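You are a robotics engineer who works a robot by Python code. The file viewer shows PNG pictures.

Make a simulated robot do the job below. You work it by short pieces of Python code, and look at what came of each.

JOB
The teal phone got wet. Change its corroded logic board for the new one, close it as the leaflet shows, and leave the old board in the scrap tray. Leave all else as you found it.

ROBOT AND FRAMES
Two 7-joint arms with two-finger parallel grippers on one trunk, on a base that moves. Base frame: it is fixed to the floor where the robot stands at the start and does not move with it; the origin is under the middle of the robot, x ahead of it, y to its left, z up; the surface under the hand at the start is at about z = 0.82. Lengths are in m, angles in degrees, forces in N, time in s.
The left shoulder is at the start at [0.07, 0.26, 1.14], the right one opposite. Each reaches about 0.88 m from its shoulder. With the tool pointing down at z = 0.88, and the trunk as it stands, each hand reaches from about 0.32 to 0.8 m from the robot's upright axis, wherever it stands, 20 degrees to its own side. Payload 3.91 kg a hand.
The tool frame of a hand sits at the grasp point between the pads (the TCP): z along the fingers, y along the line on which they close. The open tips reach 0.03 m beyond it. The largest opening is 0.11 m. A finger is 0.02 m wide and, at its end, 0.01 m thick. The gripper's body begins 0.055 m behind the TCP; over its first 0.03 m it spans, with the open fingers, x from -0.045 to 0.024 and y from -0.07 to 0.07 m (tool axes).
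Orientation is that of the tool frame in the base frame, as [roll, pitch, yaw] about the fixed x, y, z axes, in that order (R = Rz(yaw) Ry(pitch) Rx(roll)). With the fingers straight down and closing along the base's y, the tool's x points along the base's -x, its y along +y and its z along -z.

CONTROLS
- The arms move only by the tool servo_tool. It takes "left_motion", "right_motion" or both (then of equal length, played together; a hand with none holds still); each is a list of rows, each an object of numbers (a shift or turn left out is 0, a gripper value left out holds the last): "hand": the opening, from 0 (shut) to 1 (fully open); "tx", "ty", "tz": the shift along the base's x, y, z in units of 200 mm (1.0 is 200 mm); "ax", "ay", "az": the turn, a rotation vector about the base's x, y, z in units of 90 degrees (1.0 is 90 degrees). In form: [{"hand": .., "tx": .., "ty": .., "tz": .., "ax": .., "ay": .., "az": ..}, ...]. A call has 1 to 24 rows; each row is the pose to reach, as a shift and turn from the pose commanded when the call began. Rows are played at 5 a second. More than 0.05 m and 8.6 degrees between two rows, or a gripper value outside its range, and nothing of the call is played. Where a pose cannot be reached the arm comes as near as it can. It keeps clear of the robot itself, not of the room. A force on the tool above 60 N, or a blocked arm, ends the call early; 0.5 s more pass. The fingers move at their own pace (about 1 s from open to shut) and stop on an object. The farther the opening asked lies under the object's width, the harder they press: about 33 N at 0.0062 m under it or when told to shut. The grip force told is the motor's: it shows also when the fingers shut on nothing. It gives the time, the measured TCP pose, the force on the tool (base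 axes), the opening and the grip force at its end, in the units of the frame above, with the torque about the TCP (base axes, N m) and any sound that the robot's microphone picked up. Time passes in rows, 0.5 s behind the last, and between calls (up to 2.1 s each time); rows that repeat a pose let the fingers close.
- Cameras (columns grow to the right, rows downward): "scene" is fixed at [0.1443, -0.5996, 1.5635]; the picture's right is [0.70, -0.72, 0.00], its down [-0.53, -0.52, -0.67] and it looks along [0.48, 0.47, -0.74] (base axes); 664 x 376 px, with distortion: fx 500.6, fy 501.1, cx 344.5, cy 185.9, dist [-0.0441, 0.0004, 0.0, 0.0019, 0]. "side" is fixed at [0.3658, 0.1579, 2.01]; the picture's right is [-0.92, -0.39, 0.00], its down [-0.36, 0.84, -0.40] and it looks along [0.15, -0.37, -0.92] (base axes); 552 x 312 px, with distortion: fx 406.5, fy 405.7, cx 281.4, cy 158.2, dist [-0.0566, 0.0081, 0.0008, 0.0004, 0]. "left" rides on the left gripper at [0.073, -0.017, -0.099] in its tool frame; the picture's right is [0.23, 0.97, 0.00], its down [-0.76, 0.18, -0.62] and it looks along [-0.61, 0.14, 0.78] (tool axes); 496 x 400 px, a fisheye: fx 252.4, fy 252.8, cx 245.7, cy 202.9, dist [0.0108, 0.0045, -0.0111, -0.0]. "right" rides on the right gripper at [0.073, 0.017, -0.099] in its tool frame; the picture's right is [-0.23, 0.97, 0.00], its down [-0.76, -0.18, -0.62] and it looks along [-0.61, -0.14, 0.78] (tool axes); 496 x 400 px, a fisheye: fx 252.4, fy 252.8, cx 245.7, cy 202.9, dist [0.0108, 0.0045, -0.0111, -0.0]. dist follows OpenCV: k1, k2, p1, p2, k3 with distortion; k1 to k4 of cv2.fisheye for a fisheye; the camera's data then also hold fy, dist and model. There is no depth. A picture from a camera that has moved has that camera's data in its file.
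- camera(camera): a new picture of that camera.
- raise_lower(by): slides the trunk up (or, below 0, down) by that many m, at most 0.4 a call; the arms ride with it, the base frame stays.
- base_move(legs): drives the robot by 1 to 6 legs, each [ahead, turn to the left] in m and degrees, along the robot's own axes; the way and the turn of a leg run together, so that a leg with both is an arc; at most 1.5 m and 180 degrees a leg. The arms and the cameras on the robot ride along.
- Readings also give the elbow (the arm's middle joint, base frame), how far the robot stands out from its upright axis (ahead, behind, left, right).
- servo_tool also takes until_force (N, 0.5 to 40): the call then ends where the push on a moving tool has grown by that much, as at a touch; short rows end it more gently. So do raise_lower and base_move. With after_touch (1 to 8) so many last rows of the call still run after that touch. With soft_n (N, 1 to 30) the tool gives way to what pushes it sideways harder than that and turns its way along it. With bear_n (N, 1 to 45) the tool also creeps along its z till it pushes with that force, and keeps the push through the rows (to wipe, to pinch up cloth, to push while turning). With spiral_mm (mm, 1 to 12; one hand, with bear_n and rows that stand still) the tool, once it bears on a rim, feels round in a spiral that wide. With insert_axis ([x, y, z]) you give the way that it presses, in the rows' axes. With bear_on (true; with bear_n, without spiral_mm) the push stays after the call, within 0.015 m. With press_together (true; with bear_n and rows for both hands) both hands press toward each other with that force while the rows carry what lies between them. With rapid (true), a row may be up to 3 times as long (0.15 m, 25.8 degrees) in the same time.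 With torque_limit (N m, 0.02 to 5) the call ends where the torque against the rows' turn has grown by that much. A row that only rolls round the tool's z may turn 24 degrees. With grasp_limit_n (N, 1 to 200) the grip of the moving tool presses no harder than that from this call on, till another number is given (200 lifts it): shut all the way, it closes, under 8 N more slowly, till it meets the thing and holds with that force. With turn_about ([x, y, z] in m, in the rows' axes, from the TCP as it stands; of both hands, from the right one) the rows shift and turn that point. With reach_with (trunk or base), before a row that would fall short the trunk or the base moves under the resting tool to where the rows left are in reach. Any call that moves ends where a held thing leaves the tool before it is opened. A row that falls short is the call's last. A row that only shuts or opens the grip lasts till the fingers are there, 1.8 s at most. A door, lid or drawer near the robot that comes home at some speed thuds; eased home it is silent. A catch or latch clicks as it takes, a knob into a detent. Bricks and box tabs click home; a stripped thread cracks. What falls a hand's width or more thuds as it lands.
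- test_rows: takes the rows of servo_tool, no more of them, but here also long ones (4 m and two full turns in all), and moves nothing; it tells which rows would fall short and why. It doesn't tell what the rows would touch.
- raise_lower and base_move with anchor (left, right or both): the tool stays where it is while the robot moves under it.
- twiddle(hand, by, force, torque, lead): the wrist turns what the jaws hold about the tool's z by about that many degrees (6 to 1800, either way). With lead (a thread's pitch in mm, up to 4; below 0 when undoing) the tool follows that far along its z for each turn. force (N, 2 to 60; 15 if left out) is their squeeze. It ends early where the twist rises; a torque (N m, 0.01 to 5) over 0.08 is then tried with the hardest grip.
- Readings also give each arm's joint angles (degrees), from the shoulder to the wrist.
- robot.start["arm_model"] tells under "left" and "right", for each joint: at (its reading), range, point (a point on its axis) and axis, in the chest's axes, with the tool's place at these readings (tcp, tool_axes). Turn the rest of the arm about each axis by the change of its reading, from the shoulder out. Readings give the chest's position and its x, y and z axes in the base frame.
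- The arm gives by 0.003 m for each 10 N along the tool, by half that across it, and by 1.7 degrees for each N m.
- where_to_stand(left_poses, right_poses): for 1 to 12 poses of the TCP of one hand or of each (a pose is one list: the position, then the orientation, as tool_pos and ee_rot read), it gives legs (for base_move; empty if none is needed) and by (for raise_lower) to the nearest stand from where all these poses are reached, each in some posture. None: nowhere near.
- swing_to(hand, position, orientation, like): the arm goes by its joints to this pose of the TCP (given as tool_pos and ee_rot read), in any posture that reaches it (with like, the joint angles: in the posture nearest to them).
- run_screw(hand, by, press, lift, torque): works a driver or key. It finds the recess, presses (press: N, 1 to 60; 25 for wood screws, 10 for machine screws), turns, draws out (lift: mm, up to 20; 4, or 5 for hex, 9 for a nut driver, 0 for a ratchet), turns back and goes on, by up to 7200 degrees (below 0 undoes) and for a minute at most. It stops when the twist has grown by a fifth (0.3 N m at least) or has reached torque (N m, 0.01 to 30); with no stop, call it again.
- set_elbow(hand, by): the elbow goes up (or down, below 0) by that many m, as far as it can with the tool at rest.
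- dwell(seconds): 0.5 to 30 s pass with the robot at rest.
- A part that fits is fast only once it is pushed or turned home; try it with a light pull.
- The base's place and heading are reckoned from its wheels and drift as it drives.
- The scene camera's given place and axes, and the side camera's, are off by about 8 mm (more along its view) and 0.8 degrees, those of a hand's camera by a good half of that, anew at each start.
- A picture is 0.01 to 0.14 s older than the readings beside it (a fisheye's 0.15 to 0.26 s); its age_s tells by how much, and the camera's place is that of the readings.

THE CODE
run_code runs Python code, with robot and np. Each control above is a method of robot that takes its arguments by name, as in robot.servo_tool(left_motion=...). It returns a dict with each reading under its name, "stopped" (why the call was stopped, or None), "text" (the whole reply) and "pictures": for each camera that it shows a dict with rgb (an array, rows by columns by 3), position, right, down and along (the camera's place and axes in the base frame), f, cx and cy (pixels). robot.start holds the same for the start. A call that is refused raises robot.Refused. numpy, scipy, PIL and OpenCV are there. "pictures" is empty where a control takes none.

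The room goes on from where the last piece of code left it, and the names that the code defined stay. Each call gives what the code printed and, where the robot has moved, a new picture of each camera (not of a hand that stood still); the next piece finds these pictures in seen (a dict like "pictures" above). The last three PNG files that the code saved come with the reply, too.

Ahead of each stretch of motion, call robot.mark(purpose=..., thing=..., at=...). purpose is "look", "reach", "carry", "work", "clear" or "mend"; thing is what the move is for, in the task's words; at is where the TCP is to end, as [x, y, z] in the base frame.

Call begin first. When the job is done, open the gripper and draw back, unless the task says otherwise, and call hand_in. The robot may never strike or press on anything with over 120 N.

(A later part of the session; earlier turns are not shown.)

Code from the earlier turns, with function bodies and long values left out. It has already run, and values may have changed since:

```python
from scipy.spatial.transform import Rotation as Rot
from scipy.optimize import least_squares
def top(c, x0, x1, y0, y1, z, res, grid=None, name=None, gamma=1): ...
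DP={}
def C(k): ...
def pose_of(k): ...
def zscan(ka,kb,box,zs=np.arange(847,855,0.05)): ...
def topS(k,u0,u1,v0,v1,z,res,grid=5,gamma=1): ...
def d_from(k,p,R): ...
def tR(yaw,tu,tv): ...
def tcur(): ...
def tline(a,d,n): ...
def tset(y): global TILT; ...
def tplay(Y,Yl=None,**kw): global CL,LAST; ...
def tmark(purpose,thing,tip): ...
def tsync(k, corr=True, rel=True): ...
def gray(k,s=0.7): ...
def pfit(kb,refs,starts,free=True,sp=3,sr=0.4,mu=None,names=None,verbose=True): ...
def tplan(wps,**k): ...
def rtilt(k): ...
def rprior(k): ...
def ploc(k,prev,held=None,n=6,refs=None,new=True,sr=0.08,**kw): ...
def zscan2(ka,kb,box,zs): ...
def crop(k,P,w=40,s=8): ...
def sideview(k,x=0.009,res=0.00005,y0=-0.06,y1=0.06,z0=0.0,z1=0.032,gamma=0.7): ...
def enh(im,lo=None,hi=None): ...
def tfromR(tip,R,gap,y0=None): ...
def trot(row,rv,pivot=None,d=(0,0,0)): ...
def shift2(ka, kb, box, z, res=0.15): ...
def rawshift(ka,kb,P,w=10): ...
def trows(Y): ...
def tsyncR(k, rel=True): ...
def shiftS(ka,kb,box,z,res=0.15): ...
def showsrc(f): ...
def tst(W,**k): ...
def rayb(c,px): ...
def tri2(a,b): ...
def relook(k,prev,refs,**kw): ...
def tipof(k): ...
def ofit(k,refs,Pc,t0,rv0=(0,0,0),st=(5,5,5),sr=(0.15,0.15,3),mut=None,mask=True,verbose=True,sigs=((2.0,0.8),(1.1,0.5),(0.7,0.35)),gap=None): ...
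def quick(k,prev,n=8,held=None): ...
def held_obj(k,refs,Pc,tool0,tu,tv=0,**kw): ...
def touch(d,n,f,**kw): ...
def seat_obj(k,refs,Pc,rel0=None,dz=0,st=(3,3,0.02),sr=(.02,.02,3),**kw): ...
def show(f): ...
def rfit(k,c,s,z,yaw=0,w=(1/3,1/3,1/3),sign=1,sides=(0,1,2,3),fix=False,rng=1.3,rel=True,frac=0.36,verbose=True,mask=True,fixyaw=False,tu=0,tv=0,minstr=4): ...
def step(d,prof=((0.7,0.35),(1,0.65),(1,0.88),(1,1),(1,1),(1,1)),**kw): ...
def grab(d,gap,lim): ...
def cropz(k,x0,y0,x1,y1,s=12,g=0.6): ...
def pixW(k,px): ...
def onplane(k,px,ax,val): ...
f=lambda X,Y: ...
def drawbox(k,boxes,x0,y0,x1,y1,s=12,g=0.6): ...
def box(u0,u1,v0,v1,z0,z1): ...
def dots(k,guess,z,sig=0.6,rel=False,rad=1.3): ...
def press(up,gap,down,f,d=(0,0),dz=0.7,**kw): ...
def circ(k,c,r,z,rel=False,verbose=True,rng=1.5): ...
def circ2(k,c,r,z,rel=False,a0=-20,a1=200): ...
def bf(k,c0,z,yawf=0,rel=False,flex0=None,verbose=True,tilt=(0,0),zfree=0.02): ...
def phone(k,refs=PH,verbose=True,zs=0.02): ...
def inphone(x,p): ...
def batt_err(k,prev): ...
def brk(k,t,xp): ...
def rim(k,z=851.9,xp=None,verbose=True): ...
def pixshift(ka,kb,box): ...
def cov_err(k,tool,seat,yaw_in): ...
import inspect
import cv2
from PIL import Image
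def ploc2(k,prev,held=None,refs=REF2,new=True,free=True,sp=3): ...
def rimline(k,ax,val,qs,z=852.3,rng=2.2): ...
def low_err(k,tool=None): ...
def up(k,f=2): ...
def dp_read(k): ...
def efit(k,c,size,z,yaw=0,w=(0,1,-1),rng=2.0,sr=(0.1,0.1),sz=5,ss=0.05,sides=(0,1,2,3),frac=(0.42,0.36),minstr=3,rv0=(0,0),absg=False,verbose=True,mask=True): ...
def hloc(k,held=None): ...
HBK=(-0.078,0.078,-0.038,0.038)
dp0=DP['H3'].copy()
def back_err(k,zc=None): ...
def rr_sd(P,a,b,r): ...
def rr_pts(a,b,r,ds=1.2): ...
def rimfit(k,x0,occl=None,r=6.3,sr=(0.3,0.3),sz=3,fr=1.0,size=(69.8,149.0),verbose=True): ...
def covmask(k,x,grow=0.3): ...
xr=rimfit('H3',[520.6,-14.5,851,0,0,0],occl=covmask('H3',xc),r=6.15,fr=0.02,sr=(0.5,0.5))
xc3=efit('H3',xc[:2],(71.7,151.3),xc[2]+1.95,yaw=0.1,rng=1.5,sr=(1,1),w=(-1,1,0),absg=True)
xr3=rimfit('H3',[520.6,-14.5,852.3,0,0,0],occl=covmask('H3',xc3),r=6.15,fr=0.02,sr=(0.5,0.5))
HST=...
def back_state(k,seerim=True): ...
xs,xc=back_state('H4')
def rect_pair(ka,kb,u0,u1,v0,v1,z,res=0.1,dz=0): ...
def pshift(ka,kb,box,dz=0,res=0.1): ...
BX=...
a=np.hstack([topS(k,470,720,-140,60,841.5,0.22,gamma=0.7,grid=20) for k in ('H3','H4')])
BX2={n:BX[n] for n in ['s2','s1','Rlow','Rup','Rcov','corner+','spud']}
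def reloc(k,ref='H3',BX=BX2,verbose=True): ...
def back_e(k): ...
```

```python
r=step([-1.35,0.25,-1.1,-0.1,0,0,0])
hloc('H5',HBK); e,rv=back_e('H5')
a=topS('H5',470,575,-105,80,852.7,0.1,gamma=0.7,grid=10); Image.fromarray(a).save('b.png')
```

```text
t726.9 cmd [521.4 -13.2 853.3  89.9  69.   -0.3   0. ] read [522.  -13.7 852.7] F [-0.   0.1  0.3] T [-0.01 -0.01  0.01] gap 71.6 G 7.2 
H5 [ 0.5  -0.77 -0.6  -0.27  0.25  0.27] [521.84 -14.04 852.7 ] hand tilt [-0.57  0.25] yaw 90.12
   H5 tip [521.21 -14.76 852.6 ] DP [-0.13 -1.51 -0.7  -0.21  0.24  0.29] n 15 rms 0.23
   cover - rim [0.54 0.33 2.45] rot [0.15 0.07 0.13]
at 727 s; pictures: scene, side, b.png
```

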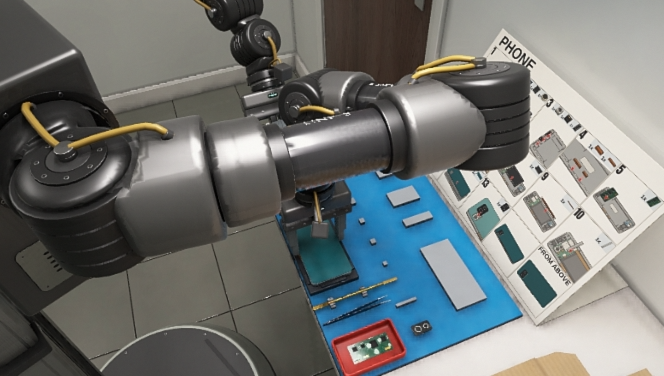

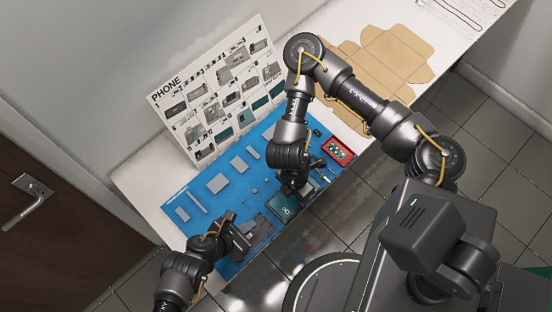

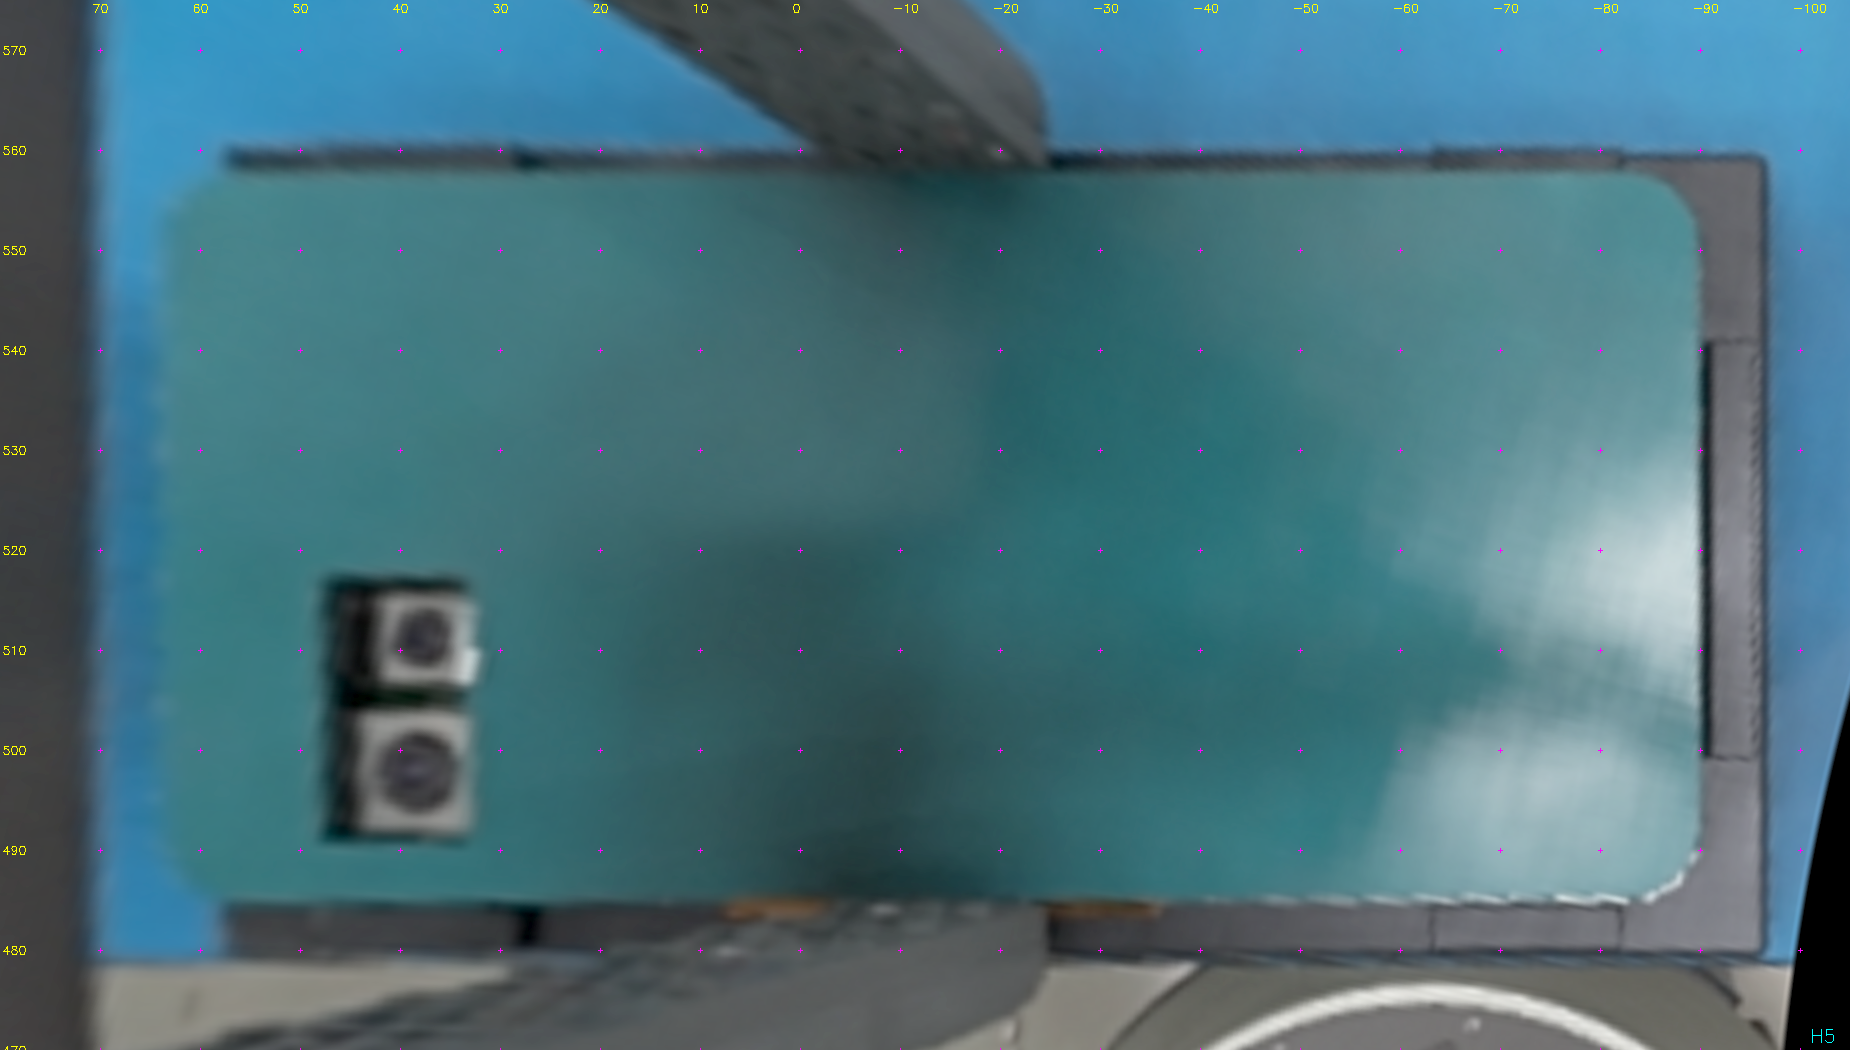

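```python
r=step([-0.5,-0.2,-0.1,0,0,0,0],prof=((1,1),)*3)
hloc('H6',HBK); e,rv=back_e('H6')
```

```text
t727.6 cmd [520.9 -13.4 853.2  89.9  69.   -0.3   0. ] read [520.5 -14.3 852.8] F [-0.2 -0.3 -0.3] T [-0.01 -0.04 -0.05] gap 71.6 G 6.8 
H6 [-0.5  -1.1  -0.4  -0.27  0.15  0.27] [520.38 -14.56 852.8 ] hand tilt [-0.57  0.15] yaw 90.12
   H6 tip [520.1  -15.25 853.4 ] DP [-0.78 -1.8   0.2  -0.23  0.16  0.28] n 16 rms 0.30
   cover - rim [-0.57 -0.17  3.25] rot [ 0.13 -0.02  0.12]
at 728 s; pictures: scene, side
```

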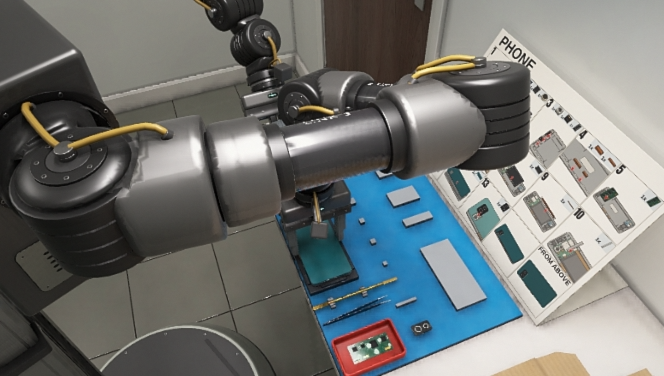

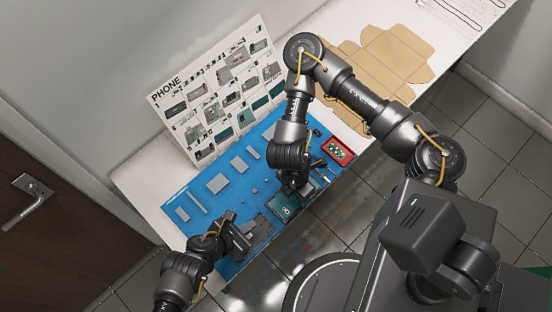

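```python
r=step([0.25,0.05,-0.65,0,0,0,0],prof=((0.5,0.5),(1,1),(1,1),(1,1)))
hloc('H7',HBK); e,rv=back_e('H7')
```

```text
t728.5 cmd [521.2 -13.3 852.6  89.9  69.   -0.3   0. ] read [519.3 -13.7 851.8] F [-0.3  0.2  1.8] T [-0.02 -0.05  0.02] gap 71.6 G 6.5 
H7 [-1.88 -0.53 -0.75 -0.27  0.15  0.27] [519.26 -13.95 851.8 ] hand tilt [-0.57  0.15] yaw 90.12
   H7 tip [520.28 -15.31 852.63] DP [-0.85 -1.92  0.08 -0.2   0.16  0.32] n 16 rms 0.78
   cover - rim [-0.39 -0.22  2.48] rot [ 0.16 -0.02  0.16]
at 729 s; pictures: scene, side
```

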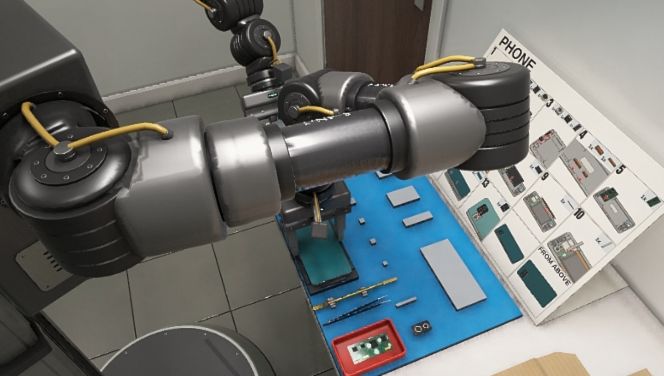

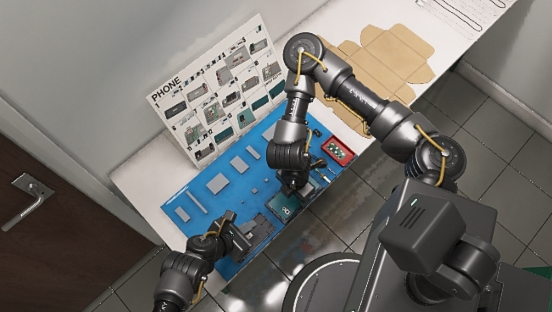

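```python
tmark('clear','back cover',[520.6,-14.5,857.5])
c=tcur()
Y=np.array([c+[0,0,0,0,9,0,0]]*3+[c+[0,0,1.5,0,9,0.1,0],c+[0,0.2,3.5,0,9,0.3,0],c+[0,0.3,4.8,0,9,0.5,-0.1],c+[0,0.3,4.8,0,9,0.5,-0.1]])
r=tplay(Y,grasp_limit_n=200)
hloc('H8'); reloc('H8')
x=efit('H8',xr3[:2],(71.7,151.3),853.3,yaw=0.1,rng=1.2,sr=(0.3,0.3),sz=0.2,w=(-1,1,0),absg=True); print((x[:6]-xr3[:6]).round(2))
a=topS('H8',470,575,-105,80,853.2,0.1,gamma=0.7,grid=10); Image.fromarray(a).save('b.png')
```

```text
t730.3 cmd [521.2 -13.  857.4  89.9  78.    0.2  -0.1] read [520.9 -12.4 856.5] F [0.7 0.7 0.5] T [ 0.01 -0.05  0.02] gap 77.5 G 0.0 
H8 [-0.3   0.7  -0.85 -0.47  0.15  0.27] [520.83 -12.51 856.5 ] hand tilt [-0.27  0.05] yaw 90.12
   H8 tip [520.96 -14.16 856.96] DP [-0.09 -0.76 -0.4  -0.93  0.33  0.01] n 15 rms 0.79
   H8 c [520.11 -14.69 853.43] rot [ 0.27 -0.02 -0.1 ] size [ 71.7 151.3] n [100, 4, 73, 47] mad 0.05 | c-tip [-0.85 -0.52 -3.52] tool [0.48 0.84 3.53]
[-0.47 -0.13  1.13  0.16 -0.08 -0.06]
at 730 s; pictures: scene, right, side, b.png
```

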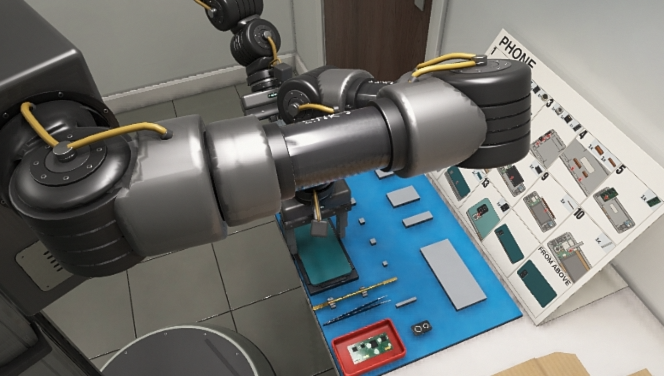

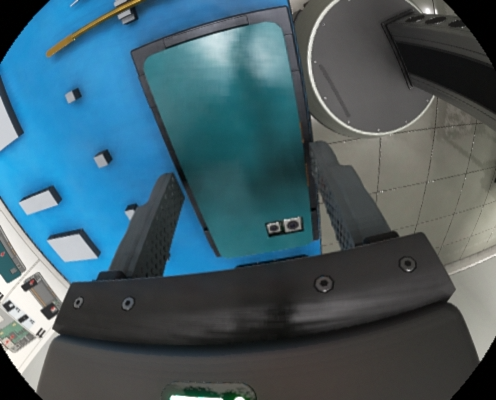

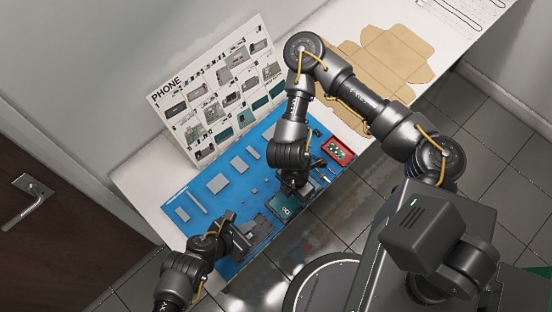

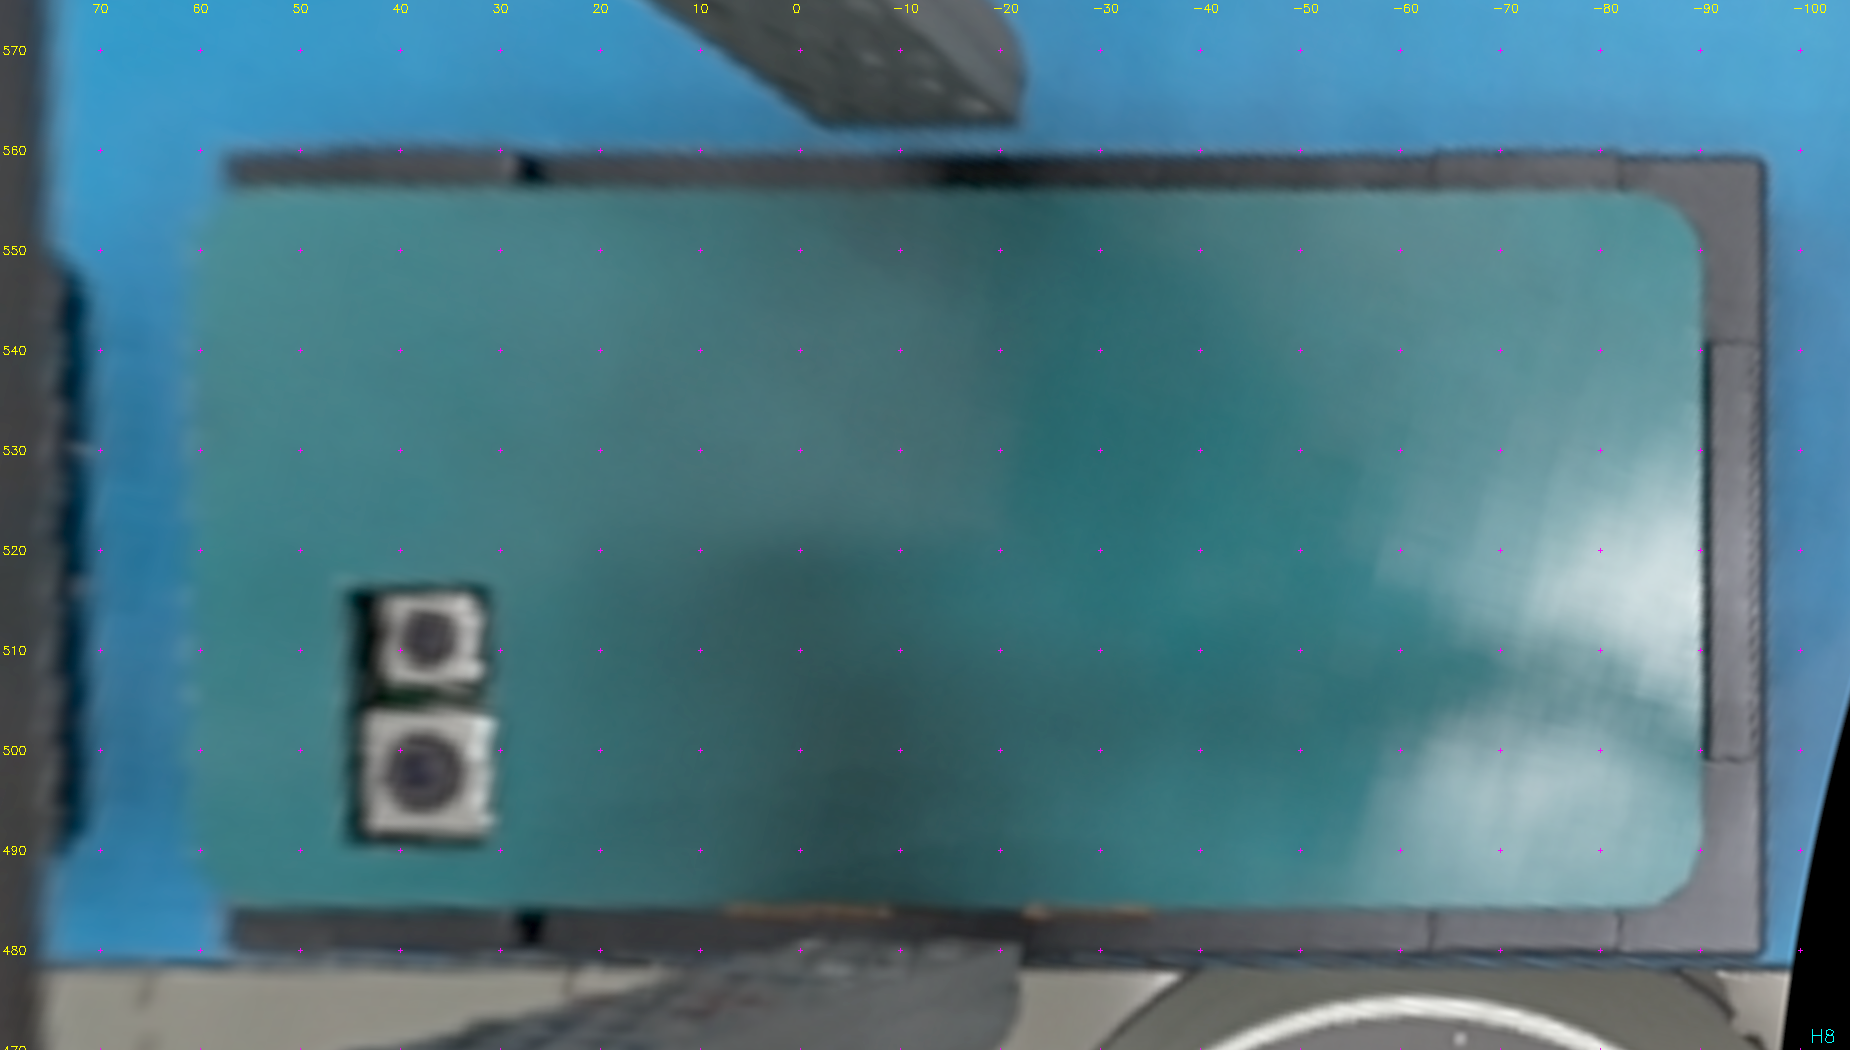

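```python
tmark('work','back cover',[520.6,-14.5,853.2])
c=tcur()
Y=np.array([[521,-13.2,857.4,90,38,0.4,-0.2],[520.9,-13.4,857.2,90,38,0.4,-0.2],[520.8,-13.5,856.8,90,38,0.4,-0.2],[520.8,-13.5,856.3,90,38,0.4,-0.2]])
r=tplay(Y)
r=touch([0,0,-0.7],11,9)
```

```text
t731.2 cmd [520.8 -13.5 856.3  90.   38.    0.4  -0.2] read [520.8 -13.9 856.3] F [-0.   0.3  0. ] T [-0.01 -0.03  0.  ] gap 37.4 G 0.1 
t733.7 cmd [520.8 -13.5 848.6  90.   38.    0.4  -0.2] read [520.3 -13.3 853.8] F [-0.4 -0.8  2. ] T [ 0.03 -0.01  0.  ] gap 37.4 G 0.0 HEARD snap
   > stopped in row 10 (right hand): the force on the tool changed by as much as was asked; the commanded pose now lies on the row's line, as far along as the tool got
STOPPED
   cmd now [520.8  -13.5  849.79  90.    38.     0.4   -0.2 ]
at 734 s; pictures: scene, right, side
```

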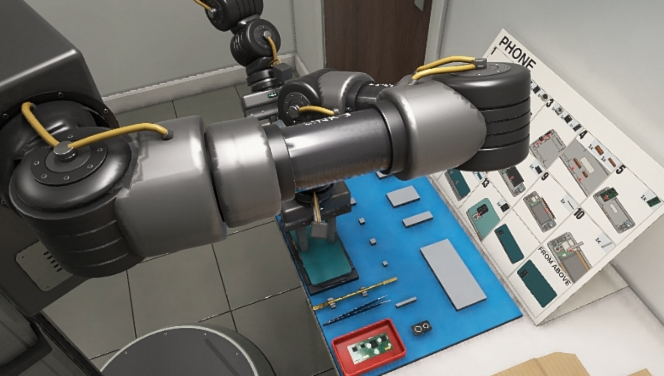

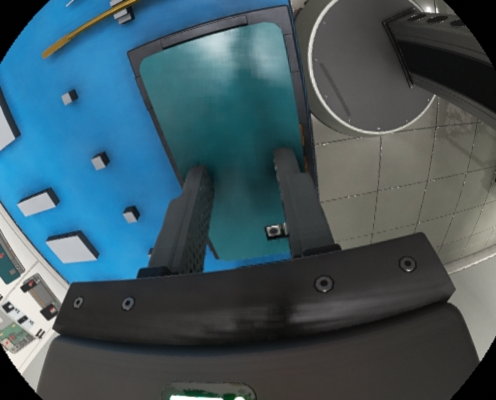

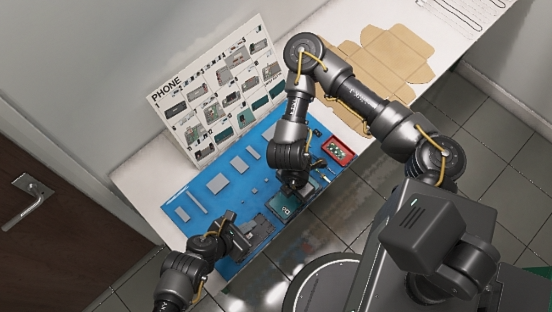

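```python
tset(np.array([520.6,-13.7,853.4,90,38,0.4,-0.2]))
hloc('H9'); reloc('H9')
x=efit('H9',xr3[:2],(71.7,151.3),853.3,yaw=0.1,rng=1.2,sr=(0.3,0.3),sz=0.2,w=(-1,1,0),absg=True); print((x[:6]-xr3[:6]).round(2))
tsync('H9',corr=False,rel=False)
tmark('reach','camera glass',[615.2,-219.1,841])
Y=tplan([[523,-19,861,90,38,0.3,-0.1],[565,-110,873,90,38,0.2,0],[608,-205,862,90,38,0.2,0],[614.6,-217.5,848,90,38,0.2,0]],vmax=27,hold=2)
print(len(Y)); print(robot.test_rows(right_motion=trows(Y))['text'][:300])
r=tplay(Y)
hloc('I0')
y=rfit('I0',(615.2,-219.1),(30.5,18.2),842.6,yaw=0,w=(1,0,-1),rel=False,rng=3)
a=topS('I0',590,640,-240,-198,842.6,0.05,gamma=0.7); Image.fromarray(a).save('b.png')
```

```text
H9 [-0.25  0.59  0.4  -0.57  0.15  0.12] [520.28 -13.36 853.8 ] hand tilt [-0.17 -0.05] yaw 90.12
   H9 tip [520.68 -14.24 853.31] DP [ 0.15 -0.28 -0.09 -0.59  0.16 -0.06] n 16 rms 0.55
   H9 c [520.72 -14.56 853.26] rot [ 0.29  0.03 -0.11] size [ 71.69 151.3 ] n [46, 2, 49, 47] mad 0.06 | c-tip [ 0.04 -0.32 -0.05] tool [ 0.32 -0.04  0.05]
[ 0.14  0.    0.96  0.18 -0.04 -0.07]
   sync [ 0.08 -0.54 -0.09] corr [0. 0.]
13
every row is in reach
t736.3 cmd [ 614.6 -217.5  848.    90.    38.     0.2    0. ] read [ 614.1 -216.5  847.7] F [ 0.3 -0.6 -0.4] T [-0.    0.01  0.  ] gap 37.4 G 0.0 
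I0 [-0.46  1.1  -0.3  -0.37  0.15  0.22] [ 614.07 -216.56  847.7 ] hand tilt [-0.17  0.15] yaw 90.22
   I0 c [ 617.05 -219.46] yaw 0.15 size [30.36 18.42] edges u 601.87..632.23 v -228.67..-210.25 n [0, 36, 22, 36] mad 0.06
at 736 s; pictures: scene, right, side, b.png
```

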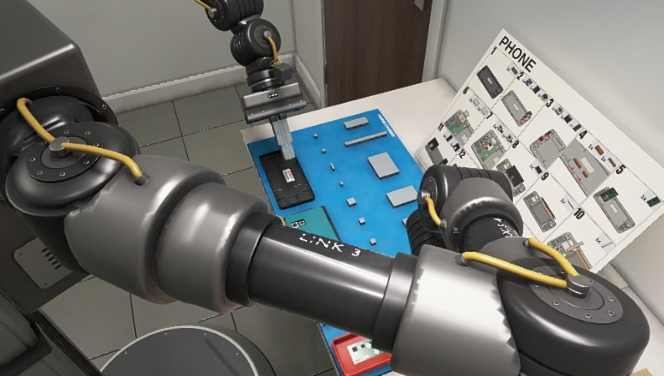

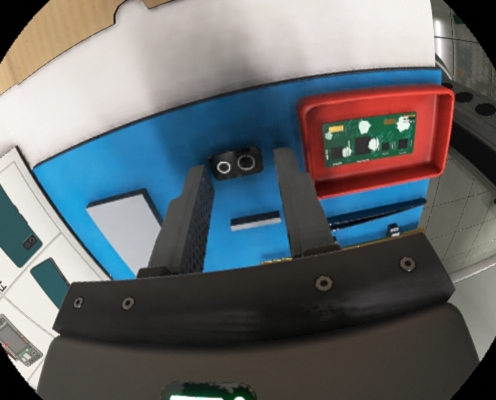

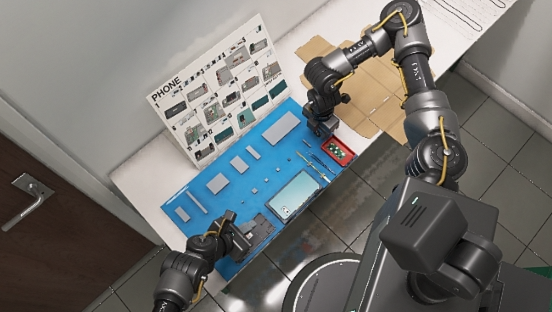

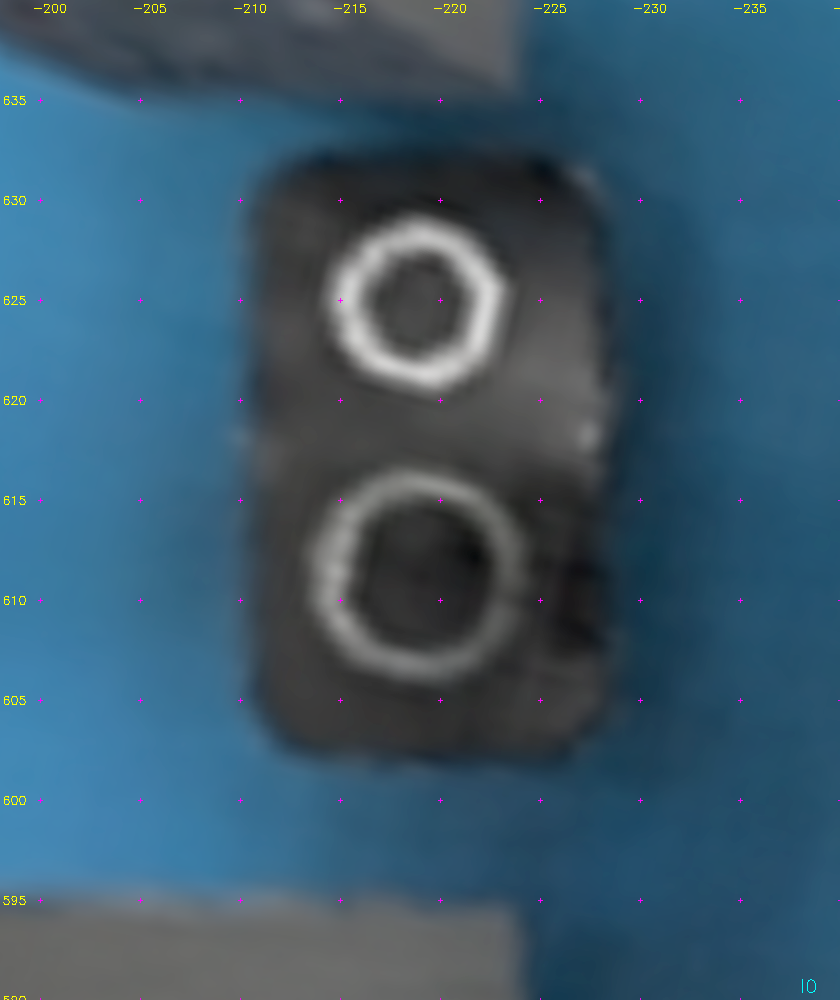

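```python
dpI=DP['I0'].copy()
a=np.hstack([topS(k,470,760,-275,-140,841,0.25,gamma=0.7,grid=20) for k in ('j1','I0','E0')]); Image.fromarray(a).save('b.png')
BXJ={'Rcov1':(676,700,-222,-202,841),'Rcov2':(728,748,-222,-202,841),'brk1':(617,634,-180,-160,841),'tray1':(560,582,-254,-236,850),'tray2':(560,582,-200,-180,850),'tray3':(470,490,-254,-236,850),'tray4':(470,490,-200,-180,850)}
for n,b in BXJ.items(): print(n,pshift('j1','I0',b).round(2))
t=pfit('I0',[('E0',(603,630,-228,-213,842.8),1),('j1',(560,580,-250,-185,850),1)],[dpI.copy()],free=False,sr=0.08,mu=dpI.copy())
dpI2=DP['I0'].copy(); DP['I0']=dpI.copy()
reloc('I0',ref='j1',BX=BXJ)
```

```text
Rcov1 [1.01 0.11 1.  ]
Rcov2 [1.1  0.26 1.  ]
brk1 [ 1.14 -0.12  0.99]
tray1 [ 1.82 -0.68  0.87]
tray2 [ 1.31 -1.14  0.86]
tray3 [ 3.5  -0.88  0.84]
tray4 [ 2.93 -1.21  0.97]
   I0 tip [ 613.15 -216.31  848.33] rel [ 613.15 -216.31] tilt [-1.07  0.42  0.06] rms 0.85 (7903) edges 73/93
   I0 tip [ 612.7  -216.64  848.75] DP [-1.69  1.31  0.75 -1.04  0.47  0.08] n 14 rms 0.59
at 736 s; pictures: b.png
```

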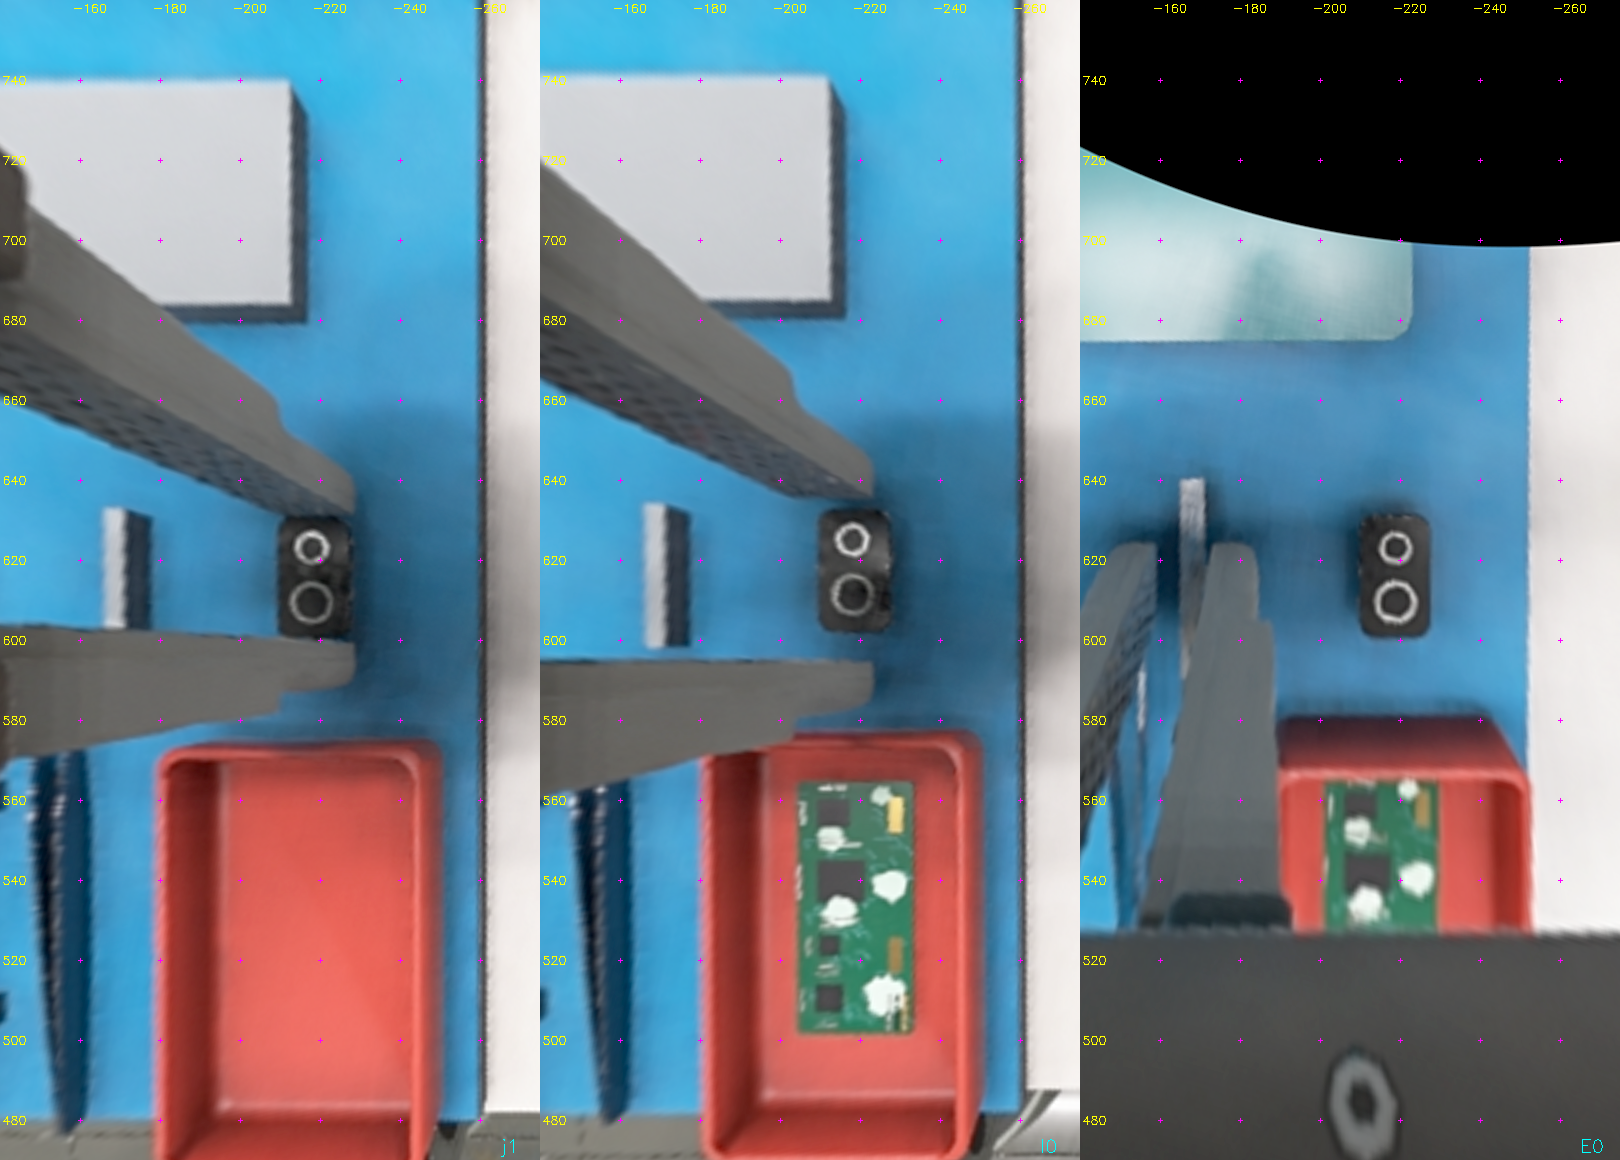

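```python
DP['I0']=(DP['I0']+dpI2)/2
tip=tipof('I0')[0]; y=rfit('I0',(615.9,-219.0),(30.5,18.4),842.6,yaw=0,w=(1,0,-1),rel=False,rng=1.5,minstr=2)
d=np.r_[y[:2]-tip[:2],840.7-tip[2]]; print(tip,d)
r=step([d[0],d[1],d[2],0,0,0.5,-0.3],prof=((0.55,0.4),(0.9,0.75),(1,0.95),(1,1),(1,1),(1,1),(1,1)))
hloc('I1'); reloc('I1',ref='I0',BX=BXJ)
tip=tipof('I1')[0]; y=rfit('I1',y[:2],(30.5,18.4),842.6,yaw=0,w=(1,0,-1),rel=False,rng=1.5,minstr=2); print(y[:2]-tip[:2])
a=topS('I1',590,640,-240,-198,842.6,0.05,gamma=0.7); Image.fromarray(a).save('b.png')
```

```text
I0 c [ 615.98 -219.01] yaw -0.17 size [30.49 18.43] edges u 600.73..631.22 v -228.22..-209.79 n [0, 36, 22, 36] mad 0.05
[ 612.92854899 -216.47429012  848.54181812] [ 3.04826894 -2.53472694 -7.84181812]
t737.8 cmd [ 617.6 -220.   840.2   90.    38.     0.7   -0.3] read [ 616.1 -220.   839.7] F [0.3 0.  0.1] T [-0.02  0.01 -0.04] gap 37.4 G 0.1 
I1 [-1.44  0.36 -0.46 -0.37  0.15  0.02] [ 616.14 -219.84  839.7 ] hand tilt [ 0.33 -0.15] yaw 90.02
   I1 tip [ 615.33 -218.75  839.82] DP [-2.18  1.7  -0.34 -0.95  0.32 -0.08] n 14 rms 0.70
   I1 c [ 615.87 -219.46] yaw -0.47 size [30.51 19.21] edges u 600.61..631.12 v -229.06..-209.85 n [0, 36, 23, 33] mad 0.08
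[ 0.53655125 -0.70279052]
at 738 s; pictures: scene, right, side, b.png
```

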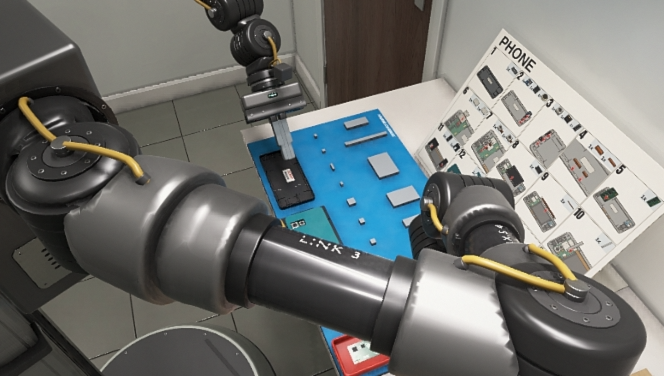

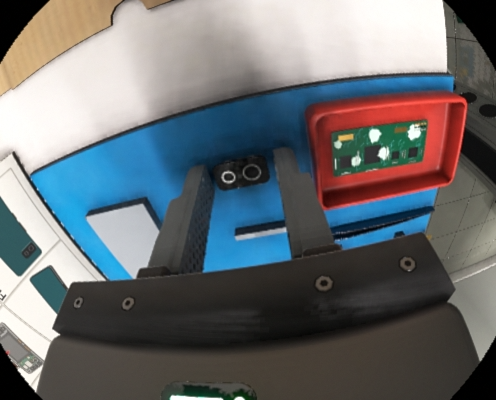

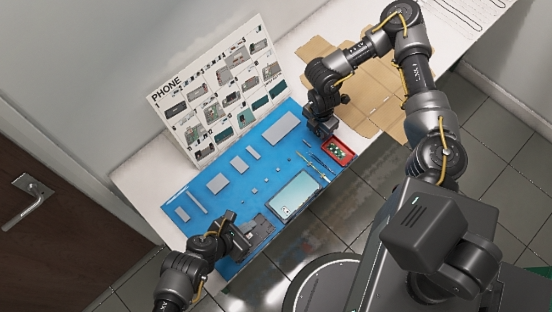

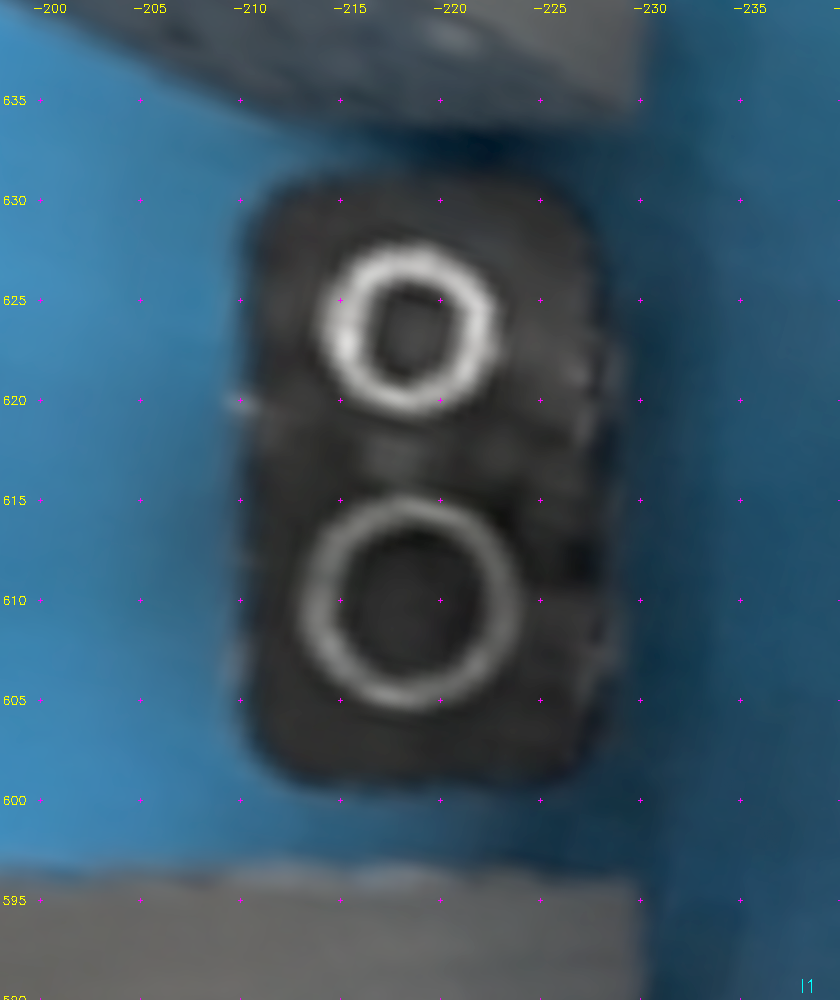

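```python
c=tcur(); g=c.copy(); g[4]=28.5
r=tplay(np.array([g]),grasp_limit_n=6)
r=robot.dwell(seconds=0.5); print(r['right_finger_gap'],r['right_gripper_force'])
HGL=(-0.011,0.011,-0.017,0.017)
hloc('I2',HGL); DP['I2']=DP['I1'].copy(); reloc('I2',ref='I1',BX=BXJ)
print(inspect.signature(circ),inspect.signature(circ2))
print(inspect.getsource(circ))
a=np.hstack([topS(k,594,638,-234,-204,842.6,0.05,gamma=0.7) for k in ('I1','I2')]); Image.fromarray(a).save('b.png')
```

```text
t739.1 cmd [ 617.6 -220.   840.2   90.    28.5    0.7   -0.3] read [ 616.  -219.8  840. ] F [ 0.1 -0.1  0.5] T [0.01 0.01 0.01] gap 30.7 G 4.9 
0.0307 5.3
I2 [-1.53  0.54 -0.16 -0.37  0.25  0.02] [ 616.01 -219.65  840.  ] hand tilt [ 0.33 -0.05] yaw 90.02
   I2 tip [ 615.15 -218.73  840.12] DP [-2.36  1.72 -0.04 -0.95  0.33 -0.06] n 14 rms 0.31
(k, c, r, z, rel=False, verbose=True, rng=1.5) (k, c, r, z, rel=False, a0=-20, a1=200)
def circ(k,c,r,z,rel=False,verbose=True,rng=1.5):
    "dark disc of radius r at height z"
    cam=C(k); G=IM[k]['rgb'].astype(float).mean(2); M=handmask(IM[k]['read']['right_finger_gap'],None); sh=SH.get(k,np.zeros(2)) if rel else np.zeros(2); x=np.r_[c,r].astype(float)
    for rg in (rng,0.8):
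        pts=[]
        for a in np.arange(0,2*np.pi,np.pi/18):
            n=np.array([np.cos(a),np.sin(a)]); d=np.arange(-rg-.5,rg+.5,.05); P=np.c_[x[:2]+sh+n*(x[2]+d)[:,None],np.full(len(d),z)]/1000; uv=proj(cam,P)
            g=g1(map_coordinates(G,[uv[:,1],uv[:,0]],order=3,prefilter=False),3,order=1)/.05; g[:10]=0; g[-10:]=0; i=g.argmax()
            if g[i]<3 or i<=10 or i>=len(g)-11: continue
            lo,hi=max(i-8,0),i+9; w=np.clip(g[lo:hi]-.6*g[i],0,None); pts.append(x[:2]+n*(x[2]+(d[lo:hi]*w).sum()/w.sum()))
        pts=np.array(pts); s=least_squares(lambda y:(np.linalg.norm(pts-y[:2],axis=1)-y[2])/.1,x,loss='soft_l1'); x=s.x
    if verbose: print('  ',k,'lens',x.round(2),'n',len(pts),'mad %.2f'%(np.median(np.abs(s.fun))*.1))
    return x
at 740 s; pictures: scene, right, side, b.png
```

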